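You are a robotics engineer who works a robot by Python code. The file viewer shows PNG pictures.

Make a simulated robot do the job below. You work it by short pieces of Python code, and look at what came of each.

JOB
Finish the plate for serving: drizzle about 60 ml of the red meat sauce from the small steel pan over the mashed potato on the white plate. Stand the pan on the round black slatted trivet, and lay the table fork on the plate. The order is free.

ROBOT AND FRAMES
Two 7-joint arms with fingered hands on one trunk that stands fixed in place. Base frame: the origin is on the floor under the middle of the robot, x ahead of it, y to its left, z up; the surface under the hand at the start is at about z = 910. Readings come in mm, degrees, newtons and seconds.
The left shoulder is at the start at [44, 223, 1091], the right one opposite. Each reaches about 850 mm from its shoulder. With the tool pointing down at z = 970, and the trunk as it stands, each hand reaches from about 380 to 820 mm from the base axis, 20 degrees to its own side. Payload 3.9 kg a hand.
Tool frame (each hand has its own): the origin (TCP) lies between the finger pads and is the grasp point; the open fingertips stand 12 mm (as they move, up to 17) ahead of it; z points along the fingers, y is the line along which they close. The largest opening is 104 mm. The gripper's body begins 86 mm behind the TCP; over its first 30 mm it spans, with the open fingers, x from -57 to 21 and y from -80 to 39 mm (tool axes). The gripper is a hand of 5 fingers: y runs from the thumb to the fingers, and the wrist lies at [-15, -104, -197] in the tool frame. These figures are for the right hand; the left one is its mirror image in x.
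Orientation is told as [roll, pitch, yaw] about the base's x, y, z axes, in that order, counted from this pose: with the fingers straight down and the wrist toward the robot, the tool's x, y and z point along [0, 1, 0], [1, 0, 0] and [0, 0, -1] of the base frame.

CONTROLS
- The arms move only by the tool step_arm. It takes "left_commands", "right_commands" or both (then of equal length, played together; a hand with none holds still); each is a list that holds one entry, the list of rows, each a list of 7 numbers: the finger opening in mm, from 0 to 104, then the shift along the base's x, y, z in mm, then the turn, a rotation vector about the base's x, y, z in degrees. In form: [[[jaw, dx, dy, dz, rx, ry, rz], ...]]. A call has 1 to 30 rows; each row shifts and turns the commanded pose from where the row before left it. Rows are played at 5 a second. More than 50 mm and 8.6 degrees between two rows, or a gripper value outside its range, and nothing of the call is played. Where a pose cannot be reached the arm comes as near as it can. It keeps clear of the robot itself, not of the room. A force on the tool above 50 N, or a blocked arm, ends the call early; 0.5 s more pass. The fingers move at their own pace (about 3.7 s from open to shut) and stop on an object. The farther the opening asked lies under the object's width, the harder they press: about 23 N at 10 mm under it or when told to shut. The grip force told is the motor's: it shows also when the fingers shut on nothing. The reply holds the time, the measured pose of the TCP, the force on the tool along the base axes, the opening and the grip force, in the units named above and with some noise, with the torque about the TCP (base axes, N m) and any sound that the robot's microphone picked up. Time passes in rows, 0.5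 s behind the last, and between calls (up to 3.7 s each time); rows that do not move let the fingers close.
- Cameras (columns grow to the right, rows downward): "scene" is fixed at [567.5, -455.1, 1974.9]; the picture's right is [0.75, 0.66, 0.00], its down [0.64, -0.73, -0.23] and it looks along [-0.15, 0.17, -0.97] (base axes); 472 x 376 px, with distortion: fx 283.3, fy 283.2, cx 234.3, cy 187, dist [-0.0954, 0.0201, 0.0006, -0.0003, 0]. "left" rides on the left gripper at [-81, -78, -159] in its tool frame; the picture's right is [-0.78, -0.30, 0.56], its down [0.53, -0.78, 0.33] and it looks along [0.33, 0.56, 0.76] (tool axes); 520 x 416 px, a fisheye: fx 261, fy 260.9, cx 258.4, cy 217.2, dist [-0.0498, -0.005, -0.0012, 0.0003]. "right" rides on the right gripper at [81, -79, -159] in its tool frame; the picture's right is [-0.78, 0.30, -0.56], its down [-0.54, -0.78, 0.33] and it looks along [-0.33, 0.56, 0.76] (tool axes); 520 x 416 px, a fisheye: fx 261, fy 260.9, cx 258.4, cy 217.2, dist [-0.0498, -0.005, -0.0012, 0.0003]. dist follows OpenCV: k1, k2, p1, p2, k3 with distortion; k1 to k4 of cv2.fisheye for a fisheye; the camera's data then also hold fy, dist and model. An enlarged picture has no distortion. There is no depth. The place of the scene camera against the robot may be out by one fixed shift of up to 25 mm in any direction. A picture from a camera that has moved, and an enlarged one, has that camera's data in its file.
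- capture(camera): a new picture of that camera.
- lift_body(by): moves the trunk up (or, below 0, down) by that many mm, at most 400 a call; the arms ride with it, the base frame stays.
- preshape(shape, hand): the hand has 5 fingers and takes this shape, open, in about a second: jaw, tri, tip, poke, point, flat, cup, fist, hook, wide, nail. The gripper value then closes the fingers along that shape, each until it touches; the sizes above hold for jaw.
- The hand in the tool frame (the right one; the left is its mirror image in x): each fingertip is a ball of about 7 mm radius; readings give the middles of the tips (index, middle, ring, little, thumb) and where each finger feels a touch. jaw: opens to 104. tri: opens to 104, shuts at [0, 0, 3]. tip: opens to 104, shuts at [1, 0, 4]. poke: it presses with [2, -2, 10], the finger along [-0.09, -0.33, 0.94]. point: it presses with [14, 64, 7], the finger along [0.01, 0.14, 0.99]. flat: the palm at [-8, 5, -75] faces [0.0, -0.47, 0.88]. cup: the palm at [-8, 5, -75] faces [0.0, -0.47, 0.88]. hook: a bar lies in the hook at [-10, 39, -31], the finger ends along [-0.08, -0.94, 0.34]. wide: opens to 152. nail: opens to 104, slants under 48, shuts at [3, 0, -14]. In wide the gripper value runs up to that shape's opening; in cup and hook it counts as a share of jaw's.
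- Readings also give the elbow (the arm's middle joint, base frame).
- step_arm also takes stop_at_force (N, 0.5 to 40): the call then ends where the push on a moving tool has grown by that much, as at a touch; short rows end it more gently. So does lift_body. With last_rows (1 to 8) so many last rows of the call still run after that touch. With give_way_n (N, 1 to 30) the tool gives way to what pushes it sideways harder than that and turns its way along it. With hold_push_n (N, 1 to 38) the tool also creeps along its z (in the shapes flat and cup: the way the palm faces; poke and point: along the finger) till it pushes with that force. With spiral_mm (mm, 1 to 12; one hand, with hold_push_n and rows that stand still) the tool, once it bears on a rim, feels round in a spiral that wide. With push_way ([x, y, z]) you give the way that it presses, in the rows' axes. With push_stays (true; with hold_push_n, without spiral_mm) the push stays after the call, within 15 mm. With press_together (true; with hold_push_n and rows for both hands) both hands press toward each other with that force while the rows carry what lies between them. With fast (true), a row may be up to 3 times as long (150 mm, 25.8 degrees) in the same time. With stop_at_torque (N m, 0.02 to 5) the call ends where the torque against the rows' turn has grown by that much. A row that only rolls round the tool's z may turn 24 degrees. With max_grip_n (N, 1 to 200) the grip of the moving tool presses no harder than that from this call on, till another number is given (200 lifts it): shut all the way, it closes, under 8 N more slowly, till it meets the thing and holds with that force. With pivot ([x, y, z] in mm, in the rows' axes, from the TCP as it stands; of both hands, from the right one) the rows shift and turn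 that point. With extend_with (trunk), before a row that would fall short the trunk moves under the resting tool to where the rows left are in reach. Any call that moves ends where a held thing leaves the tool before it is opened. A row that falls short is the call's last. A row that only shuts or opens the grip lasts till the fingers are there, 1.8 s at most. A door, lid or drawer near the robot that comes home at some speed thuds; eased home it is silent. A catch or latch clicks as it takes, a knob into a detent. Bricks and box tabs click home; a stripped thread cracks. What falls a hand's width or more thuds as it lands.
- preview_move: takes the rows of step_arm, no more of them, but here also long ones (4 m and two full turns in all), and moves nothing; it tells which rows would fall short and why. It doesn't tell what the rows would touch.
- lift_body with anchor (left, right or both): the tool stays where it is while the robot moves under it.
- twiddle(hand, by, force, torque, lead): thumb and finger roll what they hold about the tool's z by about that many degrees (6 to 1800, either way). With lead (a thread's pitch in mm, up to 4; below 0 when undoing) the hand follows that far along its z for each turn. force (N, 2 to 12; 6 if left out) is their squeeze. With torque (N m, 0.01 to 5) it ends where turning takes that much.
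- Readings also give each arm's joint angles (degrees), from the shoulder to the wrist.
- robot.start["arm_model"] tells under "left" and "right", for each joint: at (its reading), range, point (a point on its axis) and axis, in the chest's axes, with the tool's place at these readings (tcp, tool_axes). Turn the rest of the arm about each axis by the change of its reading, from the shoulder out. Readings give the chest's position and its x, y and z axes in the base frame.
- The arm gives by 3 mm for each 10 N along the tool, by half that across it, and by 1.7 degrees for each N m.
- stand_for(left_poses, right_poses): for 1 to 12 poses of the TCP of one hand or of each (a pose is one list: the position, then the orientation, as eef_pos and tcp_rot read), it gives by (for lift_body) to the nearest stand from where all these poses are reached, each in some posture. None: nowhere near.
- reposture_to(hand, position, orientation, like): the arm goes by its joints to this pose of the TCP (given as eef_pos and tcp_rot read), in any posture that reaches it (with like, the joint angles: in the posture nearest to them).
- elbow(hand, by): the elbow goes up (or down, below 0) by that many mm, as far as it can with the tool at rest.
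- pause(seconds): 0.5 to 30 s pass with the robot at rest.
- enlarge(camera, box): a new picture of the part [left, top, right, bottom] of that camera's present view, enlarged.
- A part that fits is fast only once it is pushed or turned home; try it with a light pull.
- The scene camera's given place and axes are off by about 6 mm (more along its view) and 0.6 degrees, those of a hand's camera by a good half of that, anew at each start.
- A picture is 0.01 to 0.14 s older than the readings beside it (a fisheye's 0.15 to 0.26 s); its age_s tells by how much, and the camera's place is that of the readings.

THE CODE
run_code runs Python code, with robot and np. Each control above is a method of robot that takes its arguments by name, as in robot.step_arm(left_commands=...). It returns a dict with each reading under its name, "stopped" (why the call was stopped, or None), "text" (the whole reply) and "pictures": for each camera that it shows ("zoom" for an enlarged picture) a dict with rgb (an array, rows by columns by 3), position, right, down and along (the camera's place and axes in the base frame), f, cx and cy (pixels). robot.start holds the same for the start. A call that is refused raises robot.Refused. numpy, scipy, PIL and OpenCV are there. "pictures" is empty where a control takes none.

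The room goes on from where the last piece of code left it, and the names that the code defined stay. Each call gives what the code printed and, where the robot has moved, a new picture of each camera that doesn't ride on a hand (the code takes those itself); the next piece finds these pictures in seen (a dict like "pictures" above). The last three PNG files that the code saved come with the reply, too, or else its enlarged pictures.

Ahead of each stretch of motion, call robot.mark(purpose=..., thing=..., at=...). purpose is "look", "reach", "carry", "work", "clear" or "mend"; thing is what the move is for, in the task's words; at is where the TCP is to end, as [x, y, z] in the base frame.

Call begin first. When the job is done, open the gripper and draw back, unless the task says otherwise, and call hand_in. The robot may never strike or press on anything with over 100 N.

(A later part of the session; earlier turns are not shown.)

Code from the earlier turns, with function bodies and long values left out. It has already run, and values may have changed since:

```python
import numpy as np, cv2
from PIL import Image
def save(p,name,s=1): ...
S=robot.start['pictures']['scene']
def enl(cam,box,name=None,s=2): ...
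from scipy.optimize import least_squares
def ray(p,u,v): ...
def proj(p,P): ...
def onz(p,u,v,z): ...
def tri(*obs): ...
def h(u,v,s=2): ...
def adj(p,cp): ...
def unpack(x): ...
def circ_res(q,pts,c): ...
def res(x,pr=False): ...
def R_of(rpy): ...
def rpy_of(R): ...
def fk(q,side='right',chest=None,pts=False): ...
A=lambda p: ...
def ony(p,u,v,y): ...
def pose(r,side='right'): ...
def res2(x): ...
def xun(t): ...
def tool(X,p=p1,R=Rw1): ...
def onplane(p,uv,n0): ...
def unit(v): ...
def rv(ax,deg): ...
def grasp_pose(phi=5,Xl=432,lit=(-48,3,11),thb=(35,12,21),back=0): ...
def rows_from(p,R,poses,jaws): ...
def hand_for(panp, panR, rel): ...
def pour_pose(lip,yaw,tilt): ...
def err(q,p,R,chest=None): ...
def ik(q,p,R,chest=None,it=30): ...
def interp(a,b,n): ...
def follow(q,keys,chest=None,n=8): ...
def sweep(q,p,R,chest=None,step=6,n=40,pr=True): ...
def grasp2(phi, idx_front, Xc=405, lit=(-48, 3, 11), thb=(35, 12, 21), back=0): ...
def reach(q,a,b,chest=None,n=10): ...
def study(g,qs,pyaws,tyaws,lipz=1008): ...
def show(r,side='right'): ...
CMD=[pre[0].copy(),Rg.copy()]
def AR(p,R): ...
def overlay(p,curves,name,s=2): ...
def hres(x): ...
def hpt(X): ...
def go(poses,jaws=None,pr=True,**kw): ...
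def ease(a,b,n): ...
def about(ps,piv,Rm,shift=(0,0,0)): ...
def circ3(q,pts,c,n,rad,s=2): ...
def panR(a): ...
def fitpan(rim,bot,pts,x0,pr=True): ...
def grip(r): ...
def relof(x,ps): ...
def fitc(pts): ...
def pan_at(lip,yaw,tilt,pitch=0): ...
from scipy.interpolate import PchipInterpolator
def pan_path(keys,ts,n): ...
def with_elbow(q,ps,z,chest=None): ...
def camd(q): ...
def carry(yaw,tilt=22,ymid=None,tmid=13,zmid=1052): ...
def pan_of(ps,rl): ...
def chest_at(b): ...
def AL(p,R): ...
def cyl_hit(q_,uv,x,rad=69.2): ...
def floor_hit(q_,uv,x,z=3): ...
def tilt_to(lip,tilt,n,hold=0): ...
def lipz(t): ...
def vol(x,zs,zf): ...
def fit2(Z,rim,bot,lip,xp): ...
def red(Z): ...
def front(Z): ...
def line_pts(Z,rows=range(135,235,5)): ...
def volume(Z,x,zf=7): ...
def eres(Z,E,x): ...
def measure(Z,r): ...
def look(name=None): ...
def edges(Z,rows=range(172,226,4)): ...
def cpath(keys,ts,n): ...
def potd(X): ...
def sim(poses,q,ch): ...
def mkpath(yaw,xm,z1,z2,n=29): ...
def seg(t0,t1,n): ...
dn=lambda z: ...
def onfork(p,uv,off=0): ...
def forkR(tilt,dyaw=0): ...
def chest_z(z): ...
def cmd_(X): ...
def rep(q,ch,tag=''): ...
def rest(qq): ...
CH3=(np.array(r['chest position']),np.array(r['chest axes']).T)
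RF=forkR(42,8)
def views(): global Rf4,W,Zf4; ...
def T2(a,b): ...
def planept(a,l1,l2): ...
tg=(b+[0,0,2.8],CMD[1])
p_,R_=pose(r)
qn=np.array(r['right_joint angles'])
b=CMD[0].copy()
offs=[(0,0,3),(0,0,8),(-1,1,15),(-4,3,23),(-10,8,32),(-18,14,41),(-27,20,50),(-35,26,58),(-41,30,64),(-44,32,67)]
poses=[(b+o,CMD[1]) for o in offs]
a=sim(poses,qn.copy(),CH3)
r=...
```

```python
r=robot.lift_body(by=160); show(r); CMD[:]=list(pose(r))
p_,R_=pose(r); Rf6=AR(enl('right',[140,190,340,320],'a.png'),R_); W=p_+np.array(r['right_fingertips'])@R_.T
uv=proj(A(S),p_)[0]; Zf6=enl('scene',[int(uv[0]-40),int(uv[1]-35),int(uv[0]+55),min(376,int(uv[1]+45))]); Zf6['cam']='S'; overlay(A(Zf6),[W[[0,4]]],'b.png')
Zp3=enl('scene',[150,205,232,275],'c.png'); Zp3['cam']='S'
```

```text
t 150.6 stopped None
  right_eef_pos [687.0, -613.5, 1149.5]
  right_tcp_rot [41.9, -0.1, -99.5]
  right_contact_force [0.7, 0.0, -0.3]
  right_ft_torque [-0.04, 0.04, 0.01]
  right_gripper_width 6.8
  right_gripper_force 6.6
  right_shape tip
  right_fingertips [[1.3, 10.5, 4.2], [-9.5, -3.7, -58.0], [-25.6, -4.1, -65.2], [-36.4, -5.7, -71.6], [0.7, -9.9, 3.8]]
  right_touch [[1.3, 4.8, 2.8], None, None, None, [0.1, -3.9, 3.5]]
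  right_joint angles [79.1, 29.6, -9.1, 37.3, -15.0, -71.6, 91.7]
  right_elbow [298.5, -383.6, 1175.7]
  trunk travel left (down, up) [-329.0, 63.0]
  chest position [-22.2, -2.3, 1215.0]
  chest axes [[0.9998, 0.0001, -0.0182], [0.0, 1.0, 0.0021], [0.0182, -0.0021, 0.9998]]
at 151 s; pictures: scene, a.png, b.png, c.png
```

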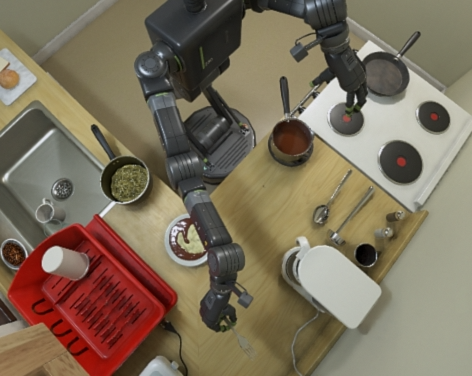

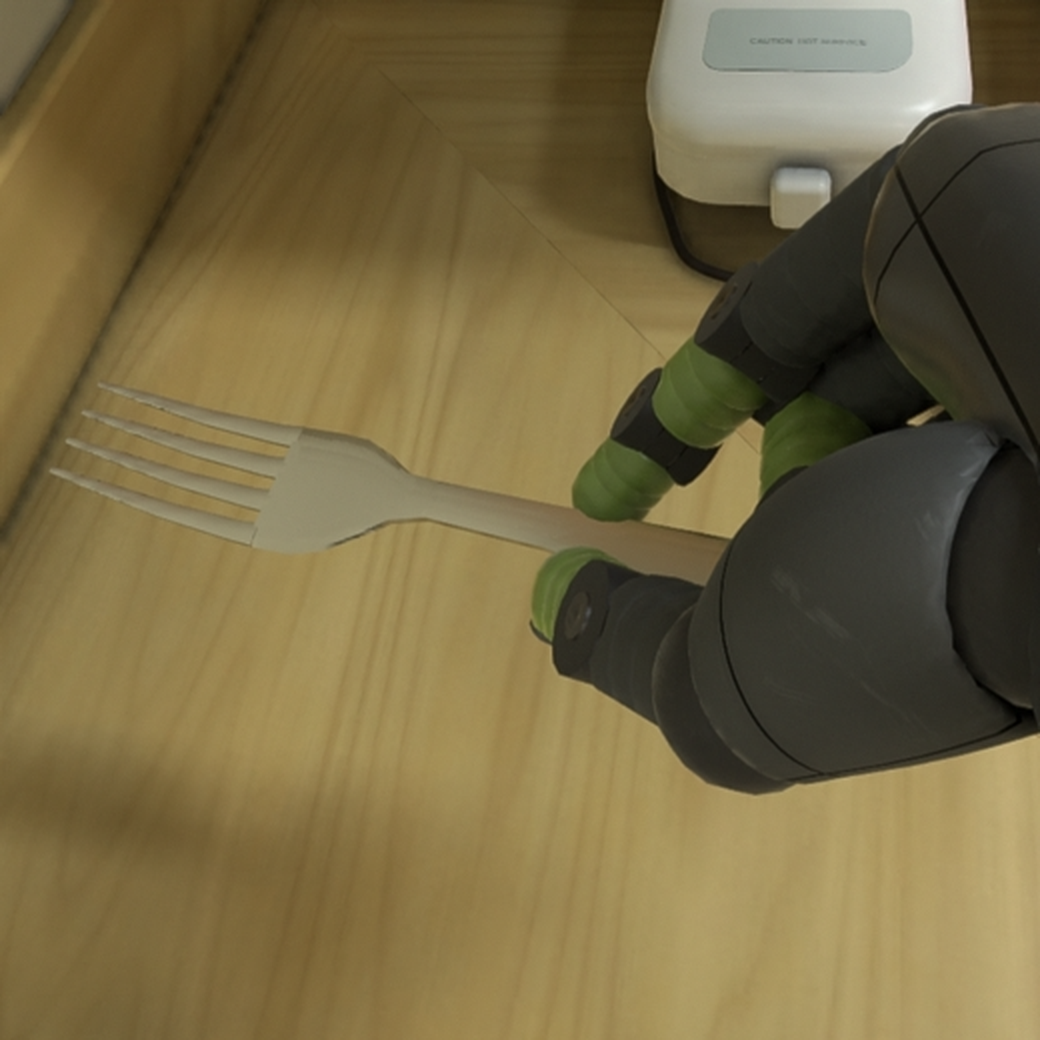

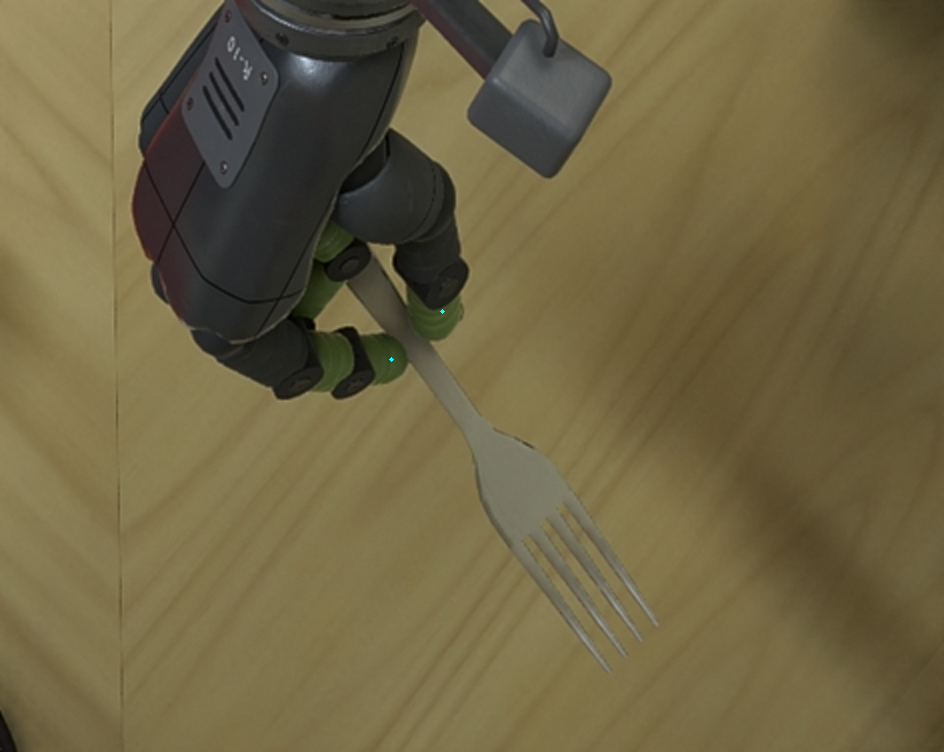

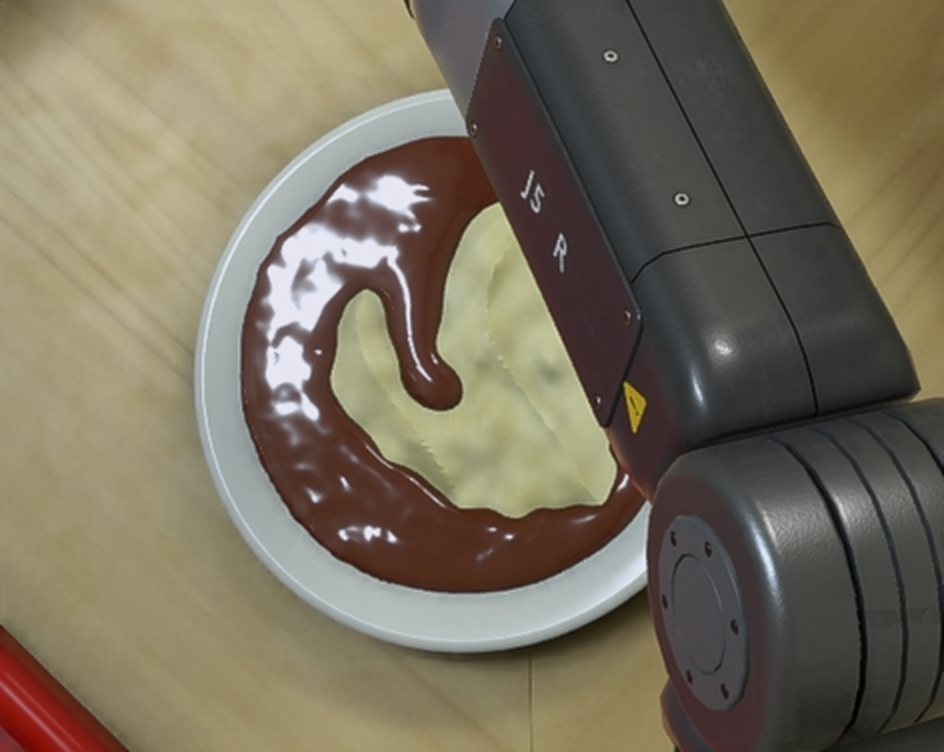

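```python
PIN=np.array([0.7,0.4,3.2])
# fork model about the pinch: along, left, up
FM={'tL':(113,9.8,-2.2),'tR':(113,-9.8,-2.2),'rL':(73,12.2,-10.3),'rR':(73,-12.2,-10.3),'n':(37,0,1)}
def forkfit(obs,ps):
    pin=ps[0]+ps[1]@PIN
    def f(x):
        M=panR([x[0],x[1],-x[2]]); out=[]
        for k,(p,dct) in enumerate(obs):
            for nm,uv in dct.items():
                o,d=ray(p,*h(*uv)); L=np.array(FM[nm])+[x[3],0,0] if nm!='p' else np.zeros(3)
                out+=list(np.cross(pin+x[4+3*k:7+3*k]+M@L-o,d)*(0.4 if nm in 'np' else 1))
        return np.r_[out,x[4:]*0.15,x[3]*0.2]
    s=least_squares(f,np.r_[-10,5,0,0,np.zeros(3*len(obs))]); print('yaw,nose down,roll,shift',s.x,s.fun.std()); return s.x
xf=forkfit([(Rf6,{'tL':(50,471),'tR':(97,384),'rL':(251,546),'rR':(304,428),'n':(425,499),'p':(594,535)}),(A(Zf6),{'tL':(658,627),'tR':(610,671),'rL':(570,490),'rR':(512,546),'n':(476,427),'p':(412,340)})],pose(r))
qn=np.array(r['right_joint angles']); CH4=(np.array(r['chest position']),np.array(r['chest axes']).T)
PC=np.array([416,-531.])
def place_pose(fy,d,z,along=-13):
    e=np.array([np.cos(np.radians(fy)),np.sin(np.radians(fy))]); n_=np.array([-e[1],e[0]])
    R_=panR([fy,0,0])@panR([xf[0],xf[1],0]).T@CMD[1]
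    return np.r_[PC+n_*d+e*along,z]-R_@PIN,R_
for fy,d in ((-10,-52),(-10,52),(30,-52),(70,-52),(-35,-52)):
    print(fy,d,sim(interp(CMD,place_pose(fy,d,945),14),qn.copy(),CH4))
```

```text
yaw,nose down,roll,shift [-9.64  0.42 -6.67 -6.43  0.4   1.79 -0.99 -0.32 -2.16  3.8 ] 0.5311056834698266
-10 -52 (array([ -5.,  32.,  28., 117.,  -2., -82.,  98.]), 'err', 0, 'pot', 18, 'cam', 106, 'elbow', array([   5., -403.,  940.]), 'wrist', array([ 268., -451., 1082.]))
-10 52 (array([ -1.,  28.,  11., 125., -14., -94., 107.]), 'err', 0, 'pot', 44, 'cam', 106, 'elbow', array([  28., -380.,  927.]), 'wrist', array([ 286., -349., 1082.]))
30 -52 (array([ -6.,  39.,  39., 100.,  44., -62.,  50.]), 'err', 0, 'pot', 0, 'cam', 106, 'elbow', array([   2., -438.,  967.]), 'wrist', array([ 251., -565., 1082.]))
70 -52 (array([ 16.,  47.,  31.,  67.,  76., -78.,  -2.]), 'err', 0, 'pot', 12, 'cam', 106, 'elbow', array([  88., -471., 1012.]), 'wrist', array([ 312., -663., 1082.]))
-35 -52 (array([   4.,   30.,   15.,  116.,  -22., -104.,  117.]), 'err', 0, 'pot', 38, 'cam', 106, 'elbow', array([  50., -392.,  935.]), 'wrist', array([ 315., -396., 1082.]))
at 151 s; pictures: none, as the robot has not moved
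```

```python
qq=qn.copy()
for ez in (1200,1230,1260,1290,1320,1350):
    qq=with_elbow(qq if ez>1200 else qq+[5,3,-30,0,30,0,10],CMD,ez,CH4)
    if ez>1230:
        print(ez,qq.round(0))
        for fy,d in ((-10,-52),(25,-52)): print('   ',fy,d,sim(interp(CMD,place_pose(fy,d,945),14),qq.copy(),CH4))
```

```text
1260 [ 102.   43. -101.   36.   53.  -63.  117.]
    -10 -52 (array([  91.,   94., -116.,  117.,   20.,  -71.,  162.]), 'err', 0, 'pot', 206, 'cam', 106, 'elbow', array([  10., -551., 1206.]), 'wrist', array([ 268., -451., 1082.]))
    25 -52 (array([  92.,  101., -115.,  103.,   28.,  -26.,  125.]), 'err', 0, 'pot', 207, 'cam', 106, 'elbow', array([ -28., -548., 1206.]), 'wrist', array([ 249., -551., 1082.]))
1290 [ 110.   40. -129.   36.   73.  -56.  121.]
    -10 -52 (array([ 125.,   98., -147.,  117.,   18.,  -73.,  157.]), 'err', 0, 'pot', 183, 'cam', 106, 'elbow', array([  -1., -549., 1183.]), 'wrist', array([ 268., -451., 1082.]))
    25 -52 (array([ 124.,  107., -138.,  103.,   37.,  -32.,  107.]), 'err', 0, 'pot', 167, 'cam', 106, 'elbow', array([ -45., -540., 1157.]), 'wrist', array([ 249., -551., 1082.]))
1320 [ 117.   32. -162.   36.  102.  -46.  121.]
    -10 -52 (array([ 125.,   98., -147.,  117.,   18.,  -73.,  157.]), 'err', 0, 'pot', 183, 'cam', 106, 'elbow', array([  -1., -549., 1183.]), 'wrist', array([ 268., -451., 1082.]))
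    25 -52 (array([ 129.,  109., -141.,  103.,   38.,  -33.,  103.]), 'err', 0, 'pot', 156, 'cam', 106, 'elbow', array([ -48., -537., 1144.]), 'wrist', array([ 249., -551., 1082.]))
1350 [ 119.   23. -192.   40.  133.  -36.  117.]
    -10 -52 (array([ 125.,   98., -147.,  117.,   18.,  -73.,  157.]), 'err', 0, 'pot', 183, 'cam', 106, 'elbow', array([  -1., -549., 1183.]), 'wrist', array([ 268., -451., 1082.]))
    25 -52 (array([ 129.,  109., -141.,  103.,   38.,  -33.,  103.]), 'err', 0, 'pot', 156, 'cam', 106, 'elbow', array([ -48., -537., 1144.]), 'wrist', array([ 249., -551., 1082.]))
at 151 s; pictures: none, as the robot has not moved
```

```python
r=robot.elbow(hand='right',by=80); show(r)
Rf6=AR(enl('right',[140,190,340,320],'a.png'),pose(r)[1])
qn=np.array(r['right_joint angles'])
for fy,d in ((-10,-52),(10,-52),(25,-52)): print('   ',fy,d,sim(interp(CMD,place_pose(fy,d,945),14),qn.copy(),CH4))
```

```text
t 152.9 stopped None
  right_eef_pos [687.0, -614.2, 1151.2]
  right_tcp_rot [42.1, -0.1, -99.5]
  right_contact_force [-0.2, 0.8, -0.9]
  right_ft_torque [-0.03, 0.03, -0.02]
  right_gripper_width 8.1
  right_gripper_force 6.7
  right_shape tip
  right_fingertips [[1.3, 10.5, 4.2], [-9.5, -3.7, -58.0], [-25.6, -4.1, -65.2], [-36.4, -5.7, -71.6], [1.3, -10.5, 2.1]]
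  right_touch [[1.4, 4.9, 3.3], None, None, None, [-0.8, -4.1, 3.6]]
  right_joint angles [101.0, 43.1, -96.3, 37.3, 49.2, -64.5, 116.3]
  right_elbow [266.9, -432.1, 1256.5]
  trunk travel left (down, up) [-329.0, 63.0]
  chest position [-22.7, -2.3, 1214.7]
  chest axes [[0.9998, 0.0, -0.0178], [0.0, 1.0, 0.0021], [0.0178, -0.0021, 0.9998]]
    -10 -52 (array([  86.,   94., -111.,  117.,   20.,  -71.,  163.]), 'err', 0, 'pot', 207, 'cam', 106, 'elbow', array([  11., -551., 1208.]), 'wrist', array([ 268., -451., 1082.]))
    10 -52 (array([  86.,  100., -111.,  111.,   18.,  -45.,  146.]), 'err', 0, 'pot', 209, 'cam', 106, 'elbow', array([ -22., -549., 1211.]), 'wrist', array([ 249., -507., 1082.]))
    25 -52 (array([  86.,  101., -111.,  103.,   27.,  -26.,  128.]), 'err', 0, 'pot', 209, 'cam', 106, 'elbow', array([ -25., -548., 1211.]), 'wrist', array([ 249., -551., 1082.]))
at 153 s; pictures: scene, a.png
```

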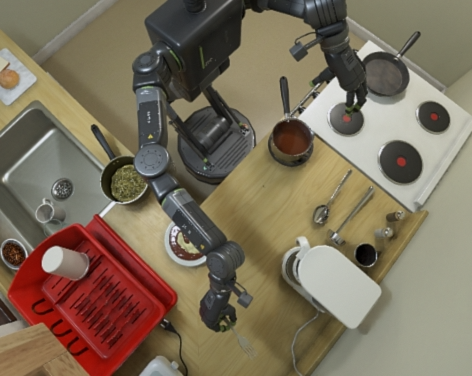

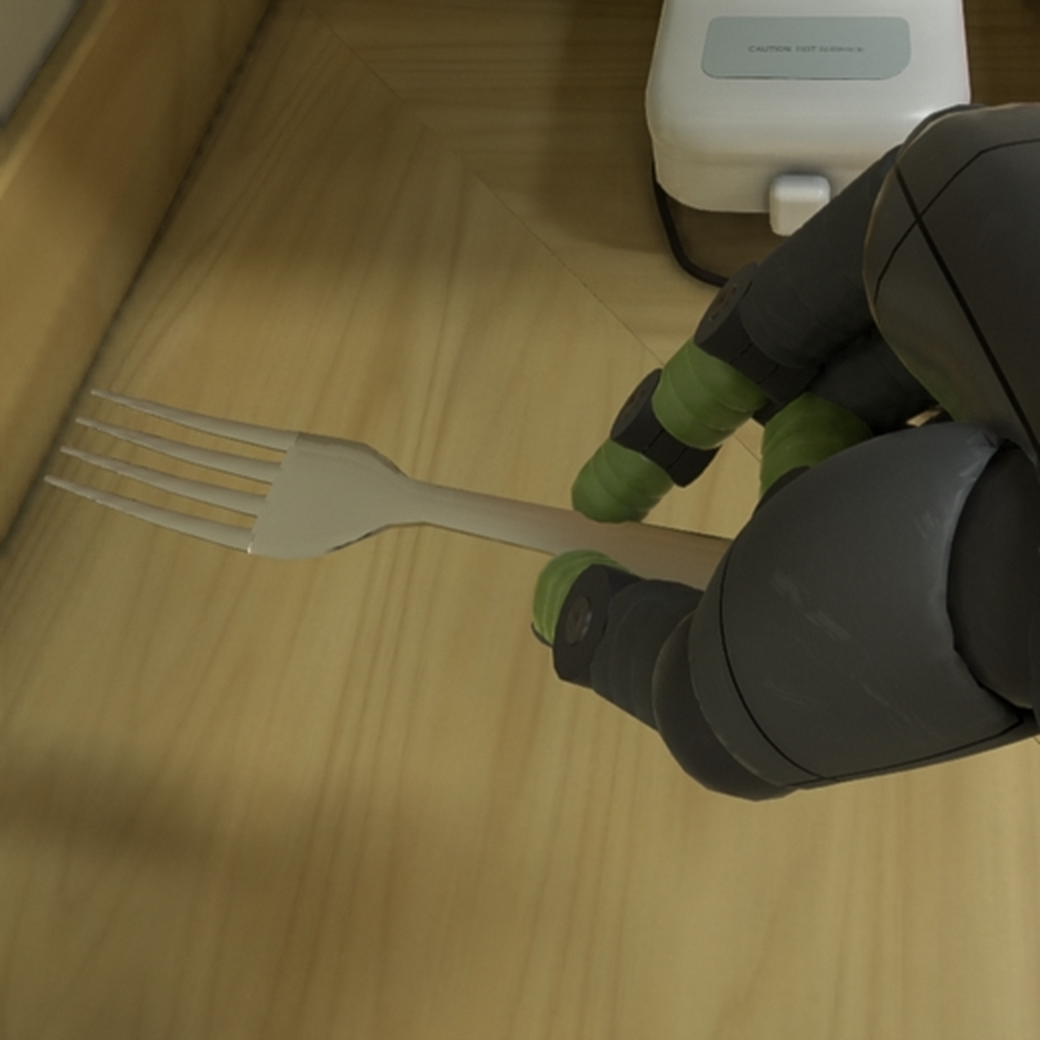

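```python
hov=place_pose(0,-52,958,-11); RP=hov[1]
poses=ease(CMD,hov,18); poses=[(p_+[0,0,20*np.sin(np.pi*(i+1)/18)],R_) for i,(p_,R_) in enumerate(poses)]
a=sim(poses,qn.copy(),CH4); pv=robot.preview_move(right_commands=[rows_from(*CMD,poses+[(hov[0]-[0,0,20],RP)],[0]*19)])['text'].split('right fingertips')[0]; print(a,pv)
if a[4]>130 and 'every row' in pv:
    robot.mark(purpose='carry',thing='table fork',at=[float(x) for x in hov[0]-[0,0,16]])
    r=go(poses,0)
    p_,R_=pose(r); W=p_+np.array(r['right_fingertips'])@R_.T; print('pinch',p_+R_@PIN)
    Rf7=AR(enl('right',[125,165,360,350],'a.png'),R_)
    Zf7=enl('scene',[150,205,232,275]); Zf7['cam']='S'; overlay(A(Zf7),[W[[0,4]]],'b.png')
```

```text
(array([  88.,   98., -111.,  115.,   20.,  -59.,  152.]), 'err', 0, 'pot', 209, 'cam', 106, 'elbow', array([ -13., -550., 1209.]), 'wrist', array([ 258., -478., 1095.])) every row is in reach

t 157.0 stopped None
  right_eef_pos [401.1, -582.1, 961.9]
  right_tcp_rot [42.3, 0.2, -89.6]
  right_contact_force [1.4, 0.4, -0.2]
  right_ft_torque [0.02, 0.01, 0.01]
  right_gripper_width 6.2
  right_gripper_force 7.4
  right_shape tip
  right_fingertips [[1.3, 10.5, 4.2], [-9.5, -3.7, -58.0], [-25.6, -4.1, -65.2], [-36.4, -5.7, -71.6], [0.4, -10.1, 3.3]]
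  right_touch [[0.7, 4.7, 2.9], None, None, None, [-0.1, -3.3, 2.5]]
  right_joint angles [84.3, 98.5, -106.6, 116.1, 20.8, -59.7, 151.6]
  right_elbow [-15.8, -548.5, 1211.0]
  right joints allow a turn about the tool's z of [60.0, -70.0]
  trunk travel left (down, up) [-329.0, 63.0]
  chest position [-25.6, -2.8, 1213.8]
  chest axes [[0.9999, 0.0001, -0.016], [0.0, 1.0, 0.0026], [0.016, -0.0026, 0.9999]]
  cmd [ 402.33 -582.6   959.89] [ 42.32  -0.1  -89.86]
pinch [ 403.77 -582.47  960.  ]
at 157 s; pictures: scene, a.png, b.png
```

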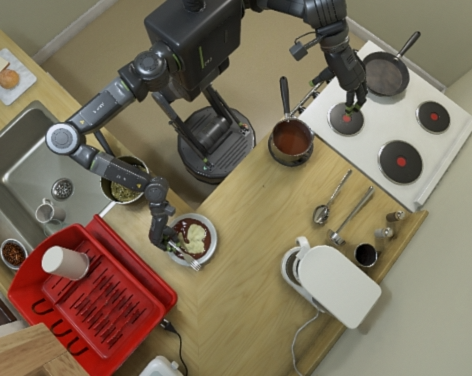

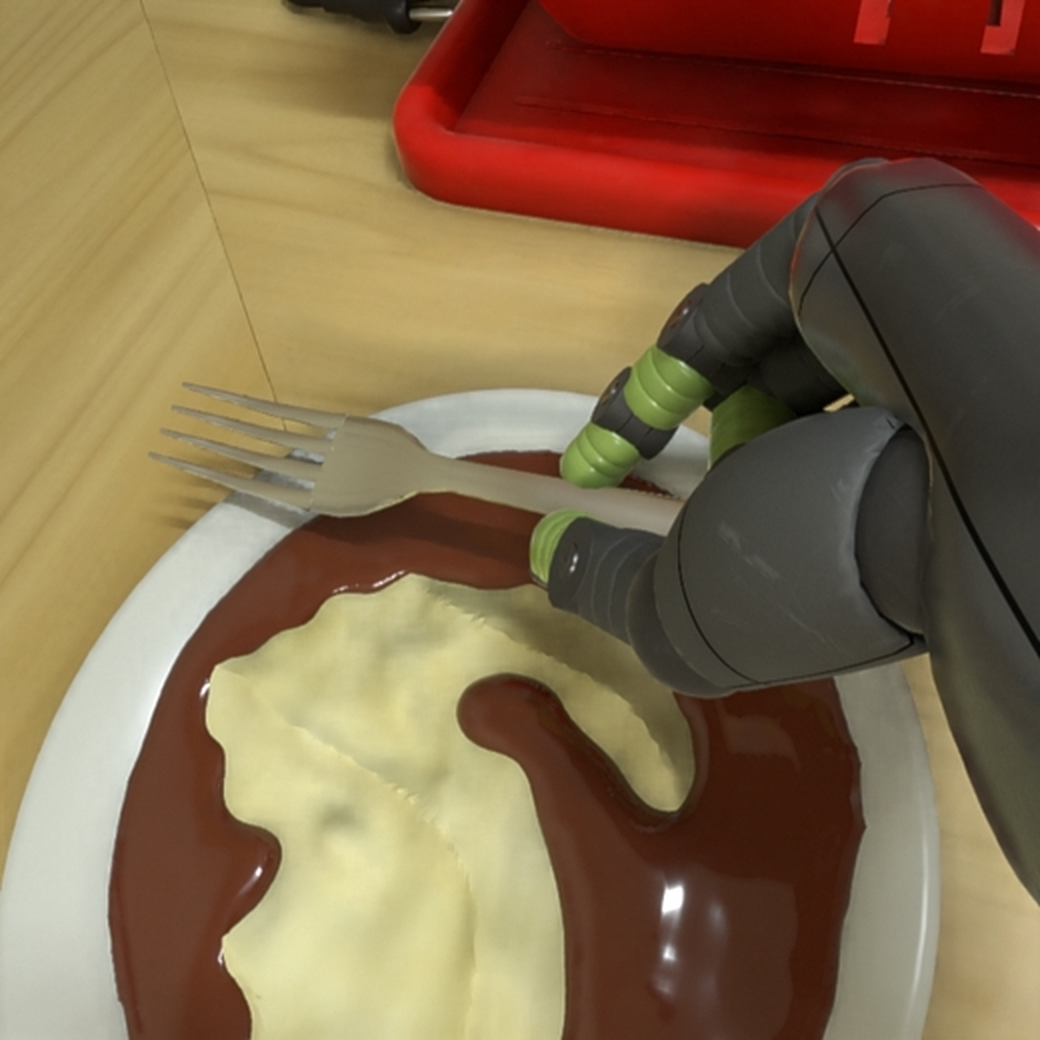

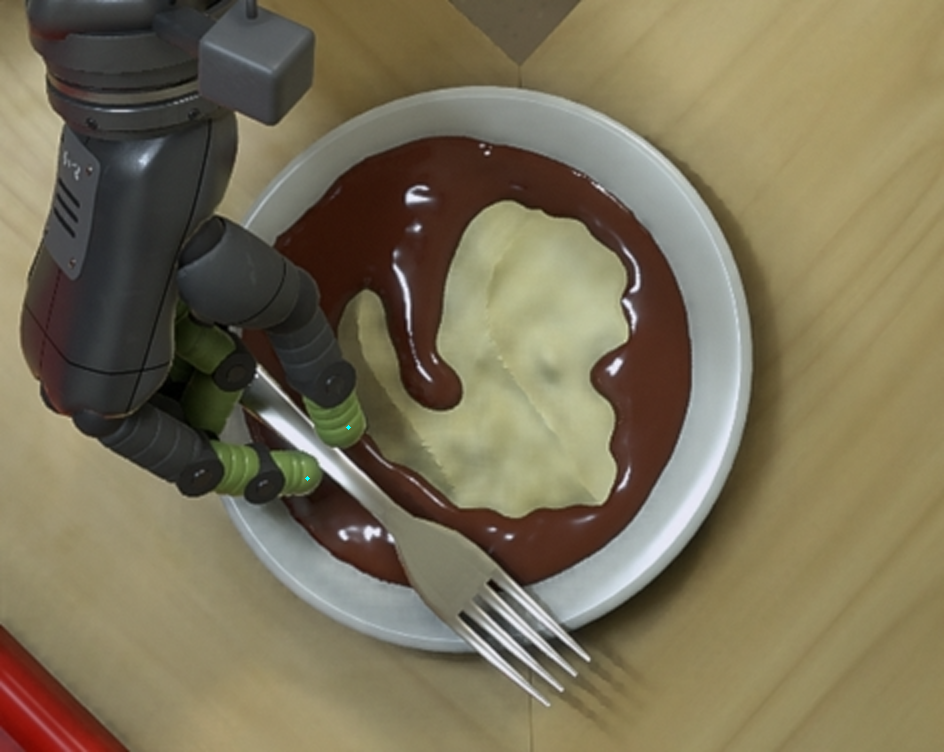

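```python
tp=onz(A(Zf7),*h(571,683),956); pn=onz(A(Zf7),*h(324,452),960); print(tp,pn,np.degrees(np.arctan2(*(tp-pn)[[1,0]])))
print('plate',fitc([onz(A(Zf7),*h(*uv),929.3) for uv in [(480,86),(620,125),(720,230),(752,370),(720,495),(630,598),(370,637),(280,580),(330,132)]]))
ctr=tp-unit(tp-pn)*97; sh=np.array([415-ctr[0],-531-48-ctr[1],0]); print(ctr,sh)
b=CMD[0].copy()
poses=[(b+sh*k+[0,0,-dz],RP) for k,dz in ((0.3,3),(0.7,7),(1,10.5),(1,13),(1,15),(1,16.5),(1,18),(1,19),(1,20))]
r=go(poses,0,stop_at_force=2.2)
p_,R_=pose(r); print('pinch',p_+R_@PIN)
Rf7=AR(enl('right',[125,165,360,350],'a.png'),R_)
Zf7=enl('scene',[150,205,232,275],'b.png'); Zf7['cam']='S'
```

```text
[ 514.3  -582.71  956.  ] [ 403.32 -582.94  960.  ] 0.1162801437987022
plate (array([ 415.86, -531.33]), np.float64(95.46531335899974))
[ 417.36 -582.91  959.49] [-2.36  3.91  0.  ]
t 160.2 stopped None
  right_eef_pos [400.0, -578.4, 942.6]
  right_tcp_rot [42.3, 0.2, -89.6]
  right_contact_force [0.1, 0.3, 0.0]
  right_ft_torque [0.0, 0.02, -0.01]
  right_gripper_width 3.0
  right_gripper_force 4.0
  right_shape tip
  right_fingertips [[0.8, 6.5, 2.5], [-8.4, -4.6, -53.0], [-24.6, -7.3, -60.2], [-36.3, -6.9, -66.0], [-0.5, -6.1, 2.4]]
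  right_touch [None, None, None, None, [1.5, -0.8, -2.2]]
  right_joint angles [82.5, 97.0, -108.7, 115.4, 17.4, -59.0, 156.1]
  right_elbow [-8.5, -550.7, 1211.9]
  right joints allow a turn about the tool's z of [60.0, -70.0]
  trunk travel left (down, up) [-329.0, 63.0]
  chest position [-25.5, -2.8, 1213.8]
  chest axes [[0.9999, 0.0, -0.0161], [0.0, 1.0, 0.0025], [0.0161, -0.0025, 0.9999]]
  cmd [ 399.96 -578.69  939.89] [ 42.32  -0.1  -89.86]
pinch [ 402.67 -578.77  940.7 ]
at 160 s; pictures: scene, a.png, b.png
```

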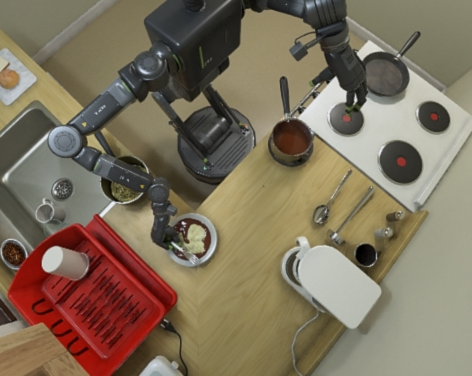

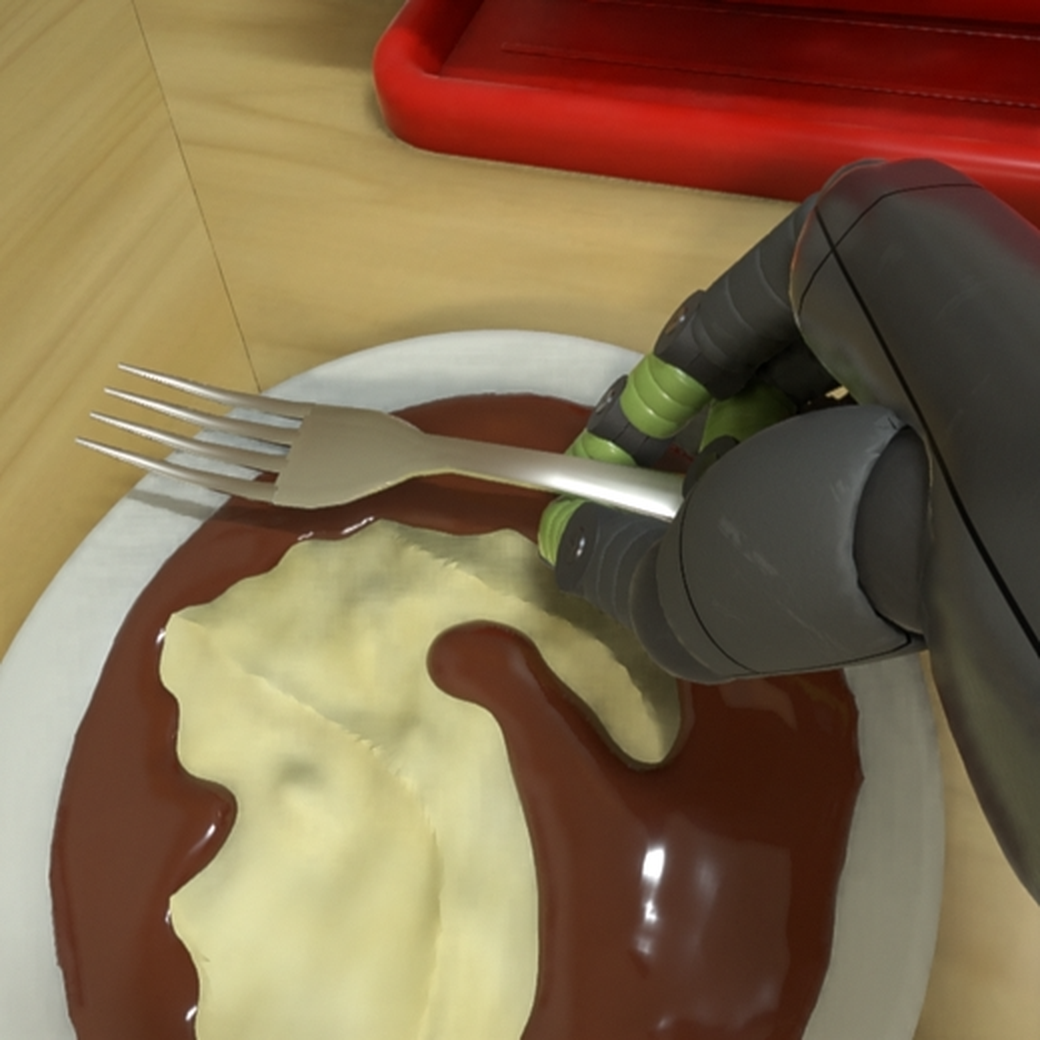

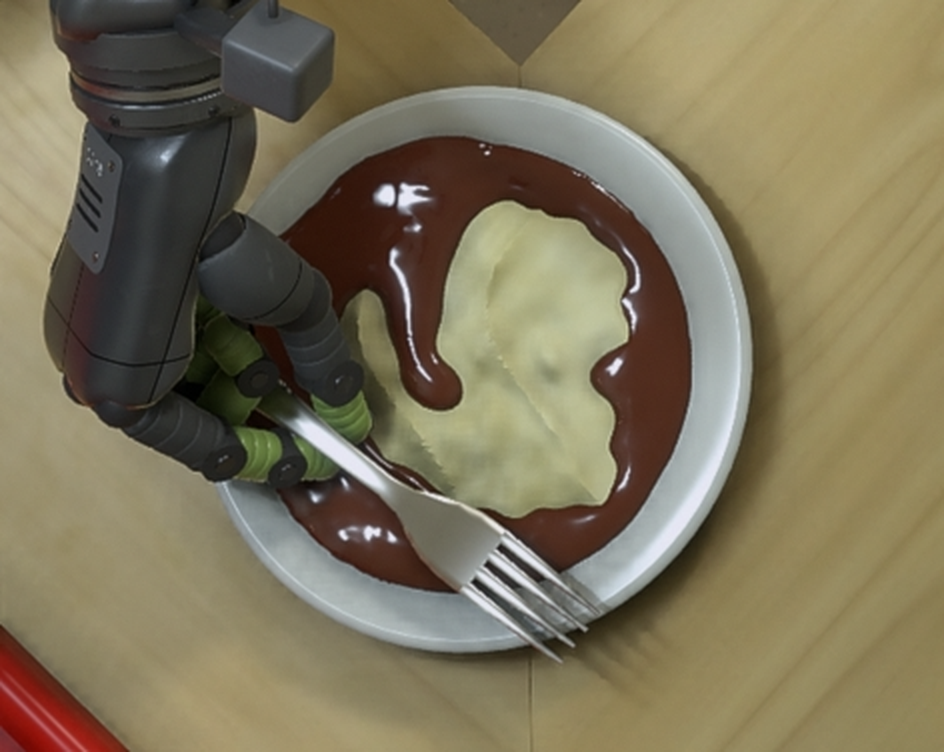

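```python
robot.mark(purpose='clear',thing='table fork',at=[380,-540,1090])
r=go([tuple(CMD)]*5,[10,14,19,24,28])
Rf7=AR(enl('right',[125,165,360,350],'a.png'),pose(r)[1])
Zf7=enl('scene',[150,205,232,275],'b.png'); Zf7['cam']='S'
```

```text
t 162.6 stopped None
  right_eef_pos [399.9, -578.6, 942.8]
  right_tcp_rot [42.3, 0.3, -89.6]
  right_contact_force [0.6, -1.3, 0.4]
  right_mean force [0.11, -0.23, -0.03]
  right_ft_torque [0.0, 0.0, -0.01]
  right_gripper_width 28.8
  right_gripper_force 0.0
  right_shape tip
  right_fingertips [[0.0, 20.6, 4.1], [-7.2, -2.5, -48.1], [-24.7, -7.8, -56.4], [-35.1, -8.2, -62.1], [-0.5, -20.7, 3.3]]
  right_joint angles [82.5, 97.0, -108.7, 115.4, 17.4, -59.0, 156.1]
  right_elbow [-8.5, -550.7, 1211.9]
  right joints allow a turn about the tool's z of [60.0, -70.0]
  trunk travel left (down, up) [-329.0, 63.0]
  chest position [-25.5, -2.9, 1213.8]
  chest axes [[0.9999, 0.0, -0.016], [0.0, 1.0, 0.0026], [0.016, -0.0026, 0.9999]]
  cmd [ 399.96 -578.69  939.89] [ 42.32  -0.1  -89.86]
at 163 s; pictures: scene, a.png, b.png
```

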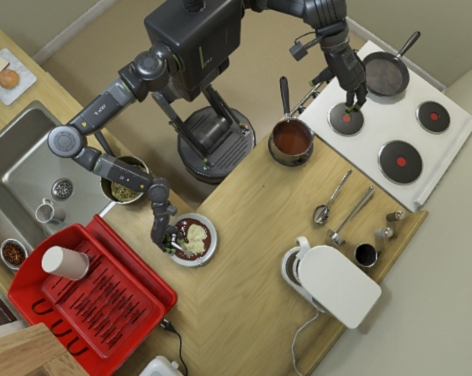

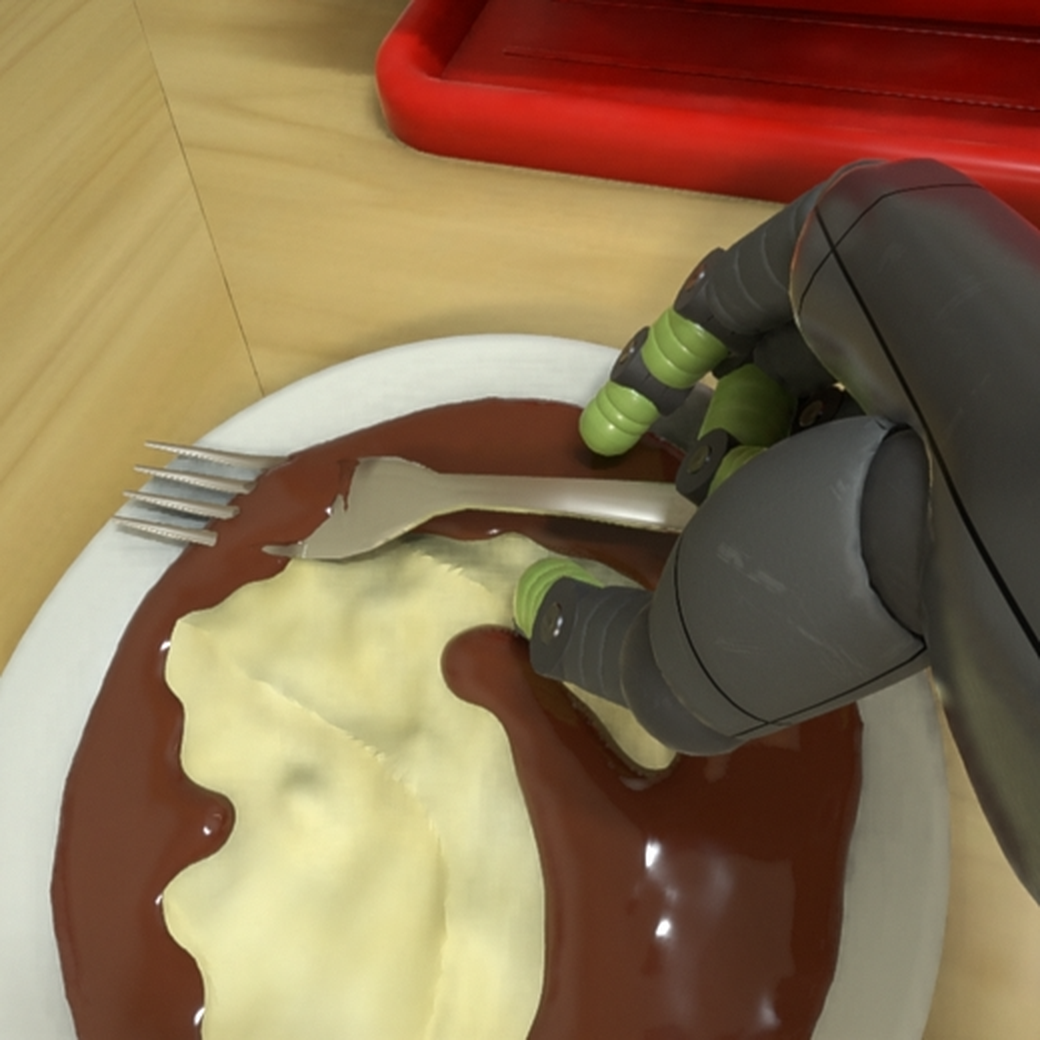

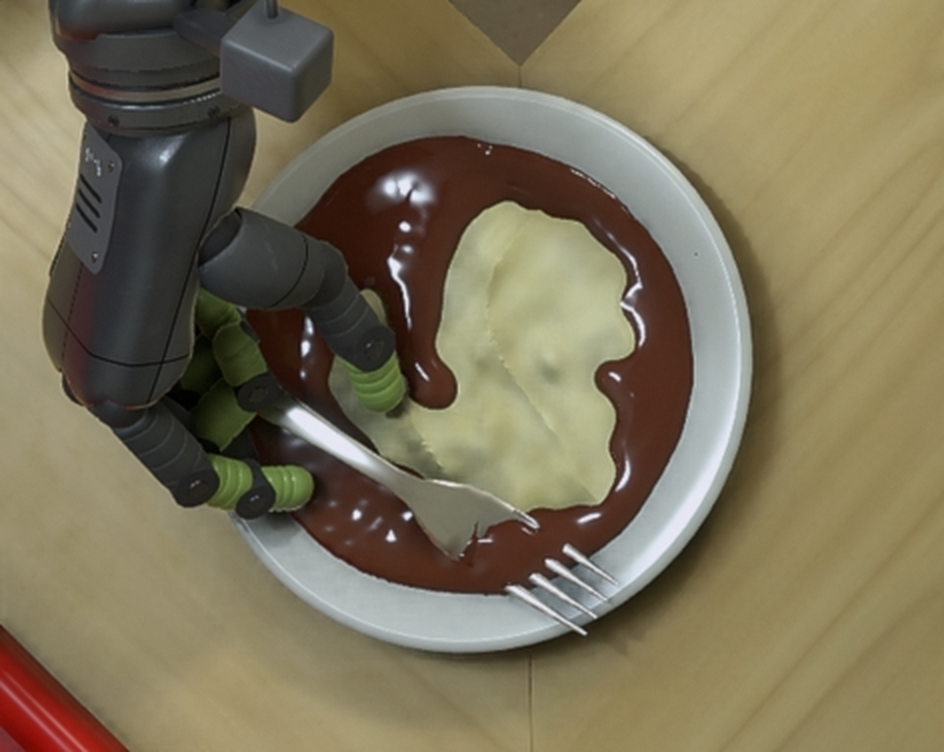

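```python
b=CMD[0].copy(); f=PchipInterpolator([0,0.3,1],np.array([b,b+[0,0,60],[455,-450,1120]])); t=np.linspace(0,1,13)[1:]; t=3*t**2-2*t**3
poses=[(p_,RP) for p_ in f(t)]; jaws=[28,28,28,40]+[104]*8
a=sim(poses,np.array(r['right_joint angles']),CH4); pv=robot.preview_move(right_commands=[rows_from(*CMD,poses,jaws)])['text'].split('right fingertips')[0]; print(a,pv)
if a[4]>130 and 'every row' in pv:
    robot.mark(purpose='clear',thing='table fork',at=[455,-450,1120])
    r=go(poses,jaws)
    enl('scene',[140,205,232,280],'a.png'); enl('scene',[190,70,340,220],'b.png')
    save(robot.capture(camera='right')['pictures']['right'],'c.png',2)
```

```text
(array([ 96.,  82., -87., 126.,  41., -96., 143.]), 'err', 0, 'pot', 212, 'cam', 106, 'elbow', array([  84., -544., 1222.]), 'wrist', array([ 311., -346., 1255.])) every row is in reach

t 165.8 stopped None
  right_eef_pos [454.7, -450.4, 1121.1]
  right_tcp_rot [42.2, 0.3, -89.6]
  right_contact_force [-0.8, -1.1, 0.1]
  right_ft_torque [-0.01, 0.01, 0.0]
  right_gripper_width 96.5
  right_gripper_force 0.1
  right_shape tip
  right_fingertips [[-0.4, 56.1, 2.9], [-7.2, -2.5, -48.1], [-24.7, -7.8, -56.4], [-35.1, -8.2, -62.1], [0.5, -58.8, 1.5]]
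  right_joint angles [97.3, 81.1, -87.7, 126.1, 41.8, -96.5, 143.4]
  right_elbow [85.1, -548.1, 1225.2]
  right joints allow a turn about the tool's z of [40.0, -100.0]
  trunk travel left (down, up) [-329.0, 63.0]
  chest position [-23.9, -1.5, 1216.6]
  chest axes [[0.9999, 0.0, -0.0158], [0.0, 1.0, 0.0021], [0.0158, -0.0021, 0.9999]]
  cmd [ 455. -450. 1120.] [ 42.32  -0.1  -89.86]
at 166 s; pictures: scene, a.png, b.png, c.png
```

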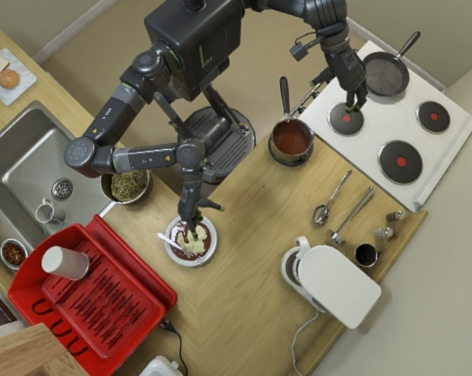

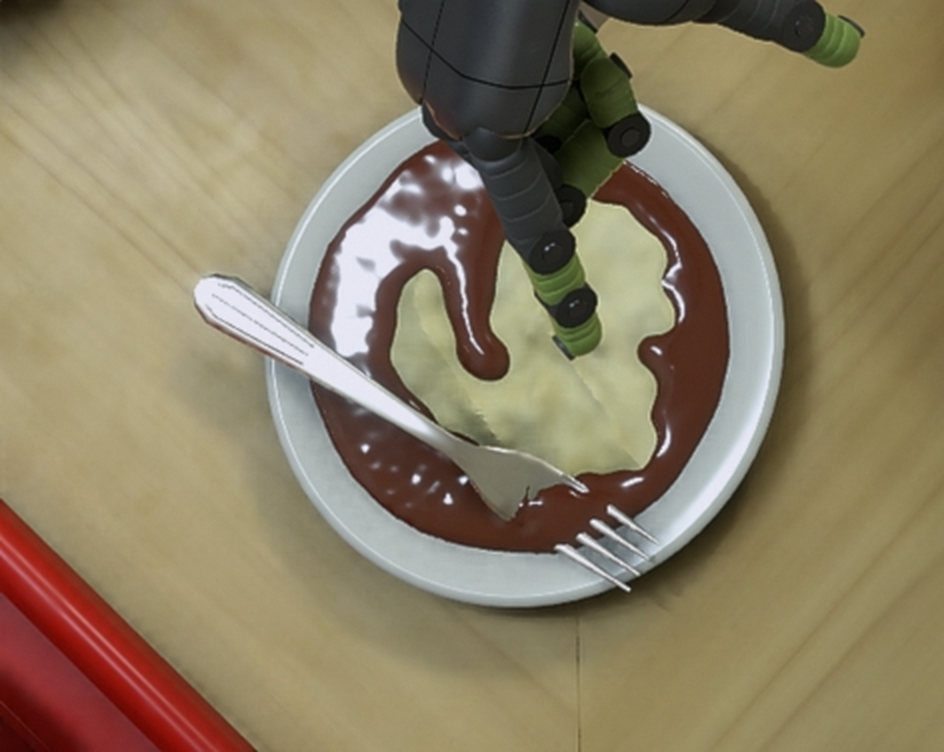

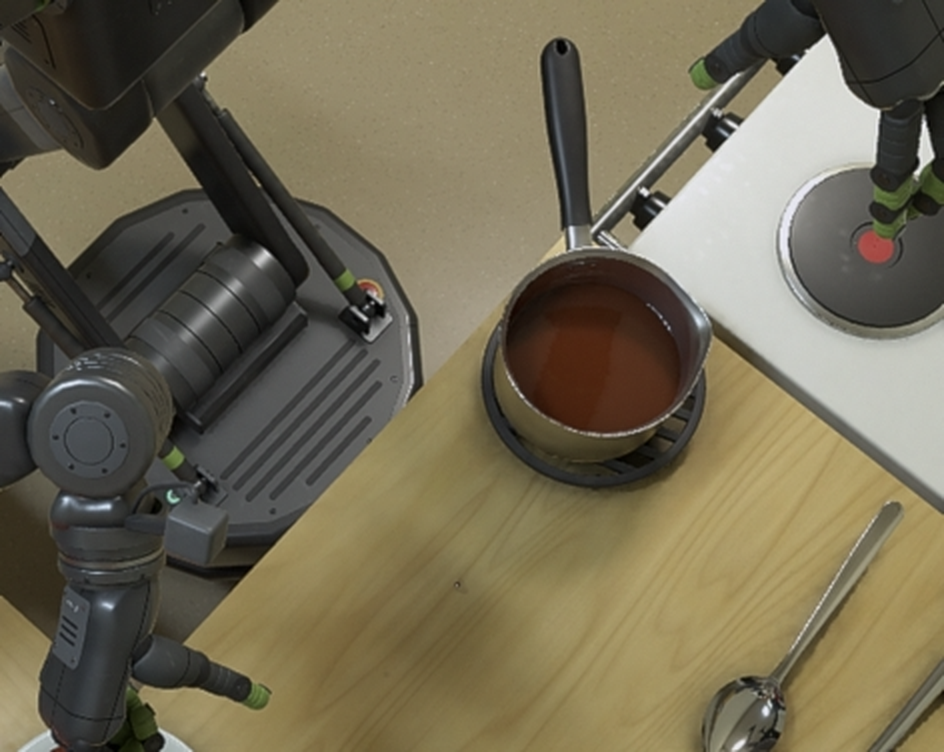

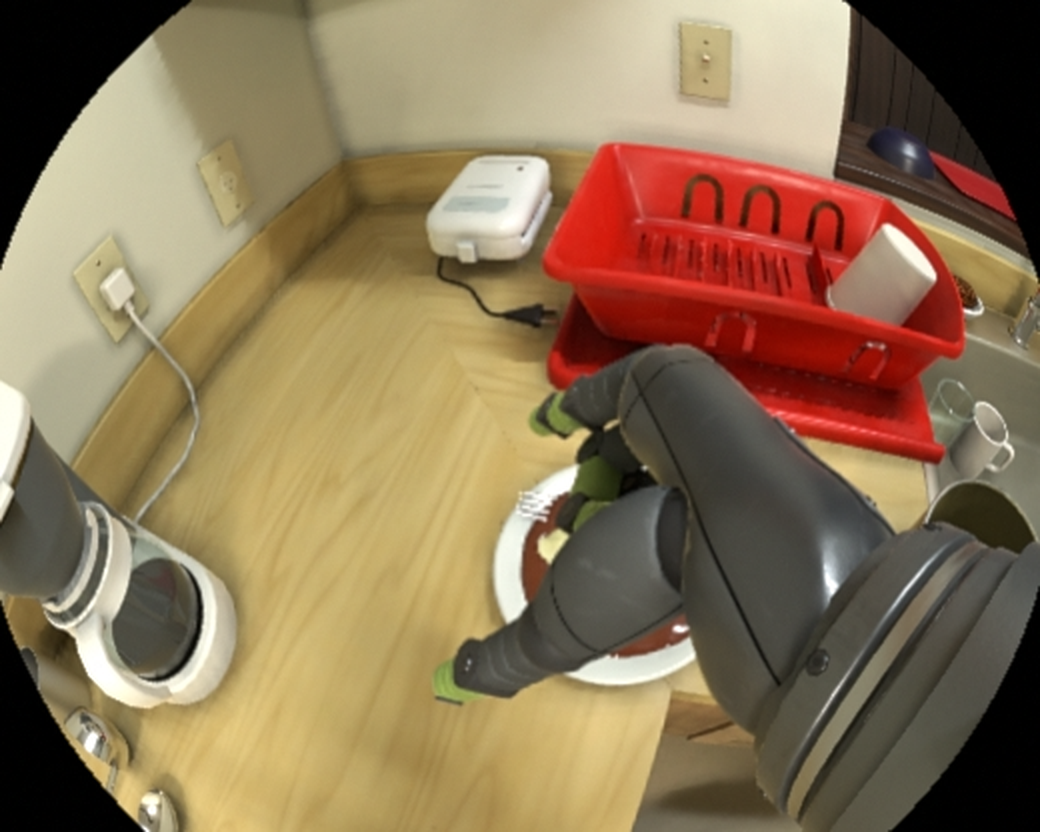

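```python
a1=enl('scene',[140,205,232,280]); r=robot.pause(seconds=2); a2=enl('scene',[140,205,232,280],'a.png')
d=np.abs(np.asarray(a1['rgb']).astype(float)-np.asarray(a2['rgb'])).max(2); print((d[130:185,90:150]>40).sum())
now=robot.capture(camera='scene')['pictures']['scene']
Image.fromarray(np.hstack([S['rgb'],now['rgb']]).astype(np.uint8)).resize((1888,752),Image.LANCZOS).save('b.png')
```

```text
0
at 171 s; pictures: scene, a.png, b.png
```

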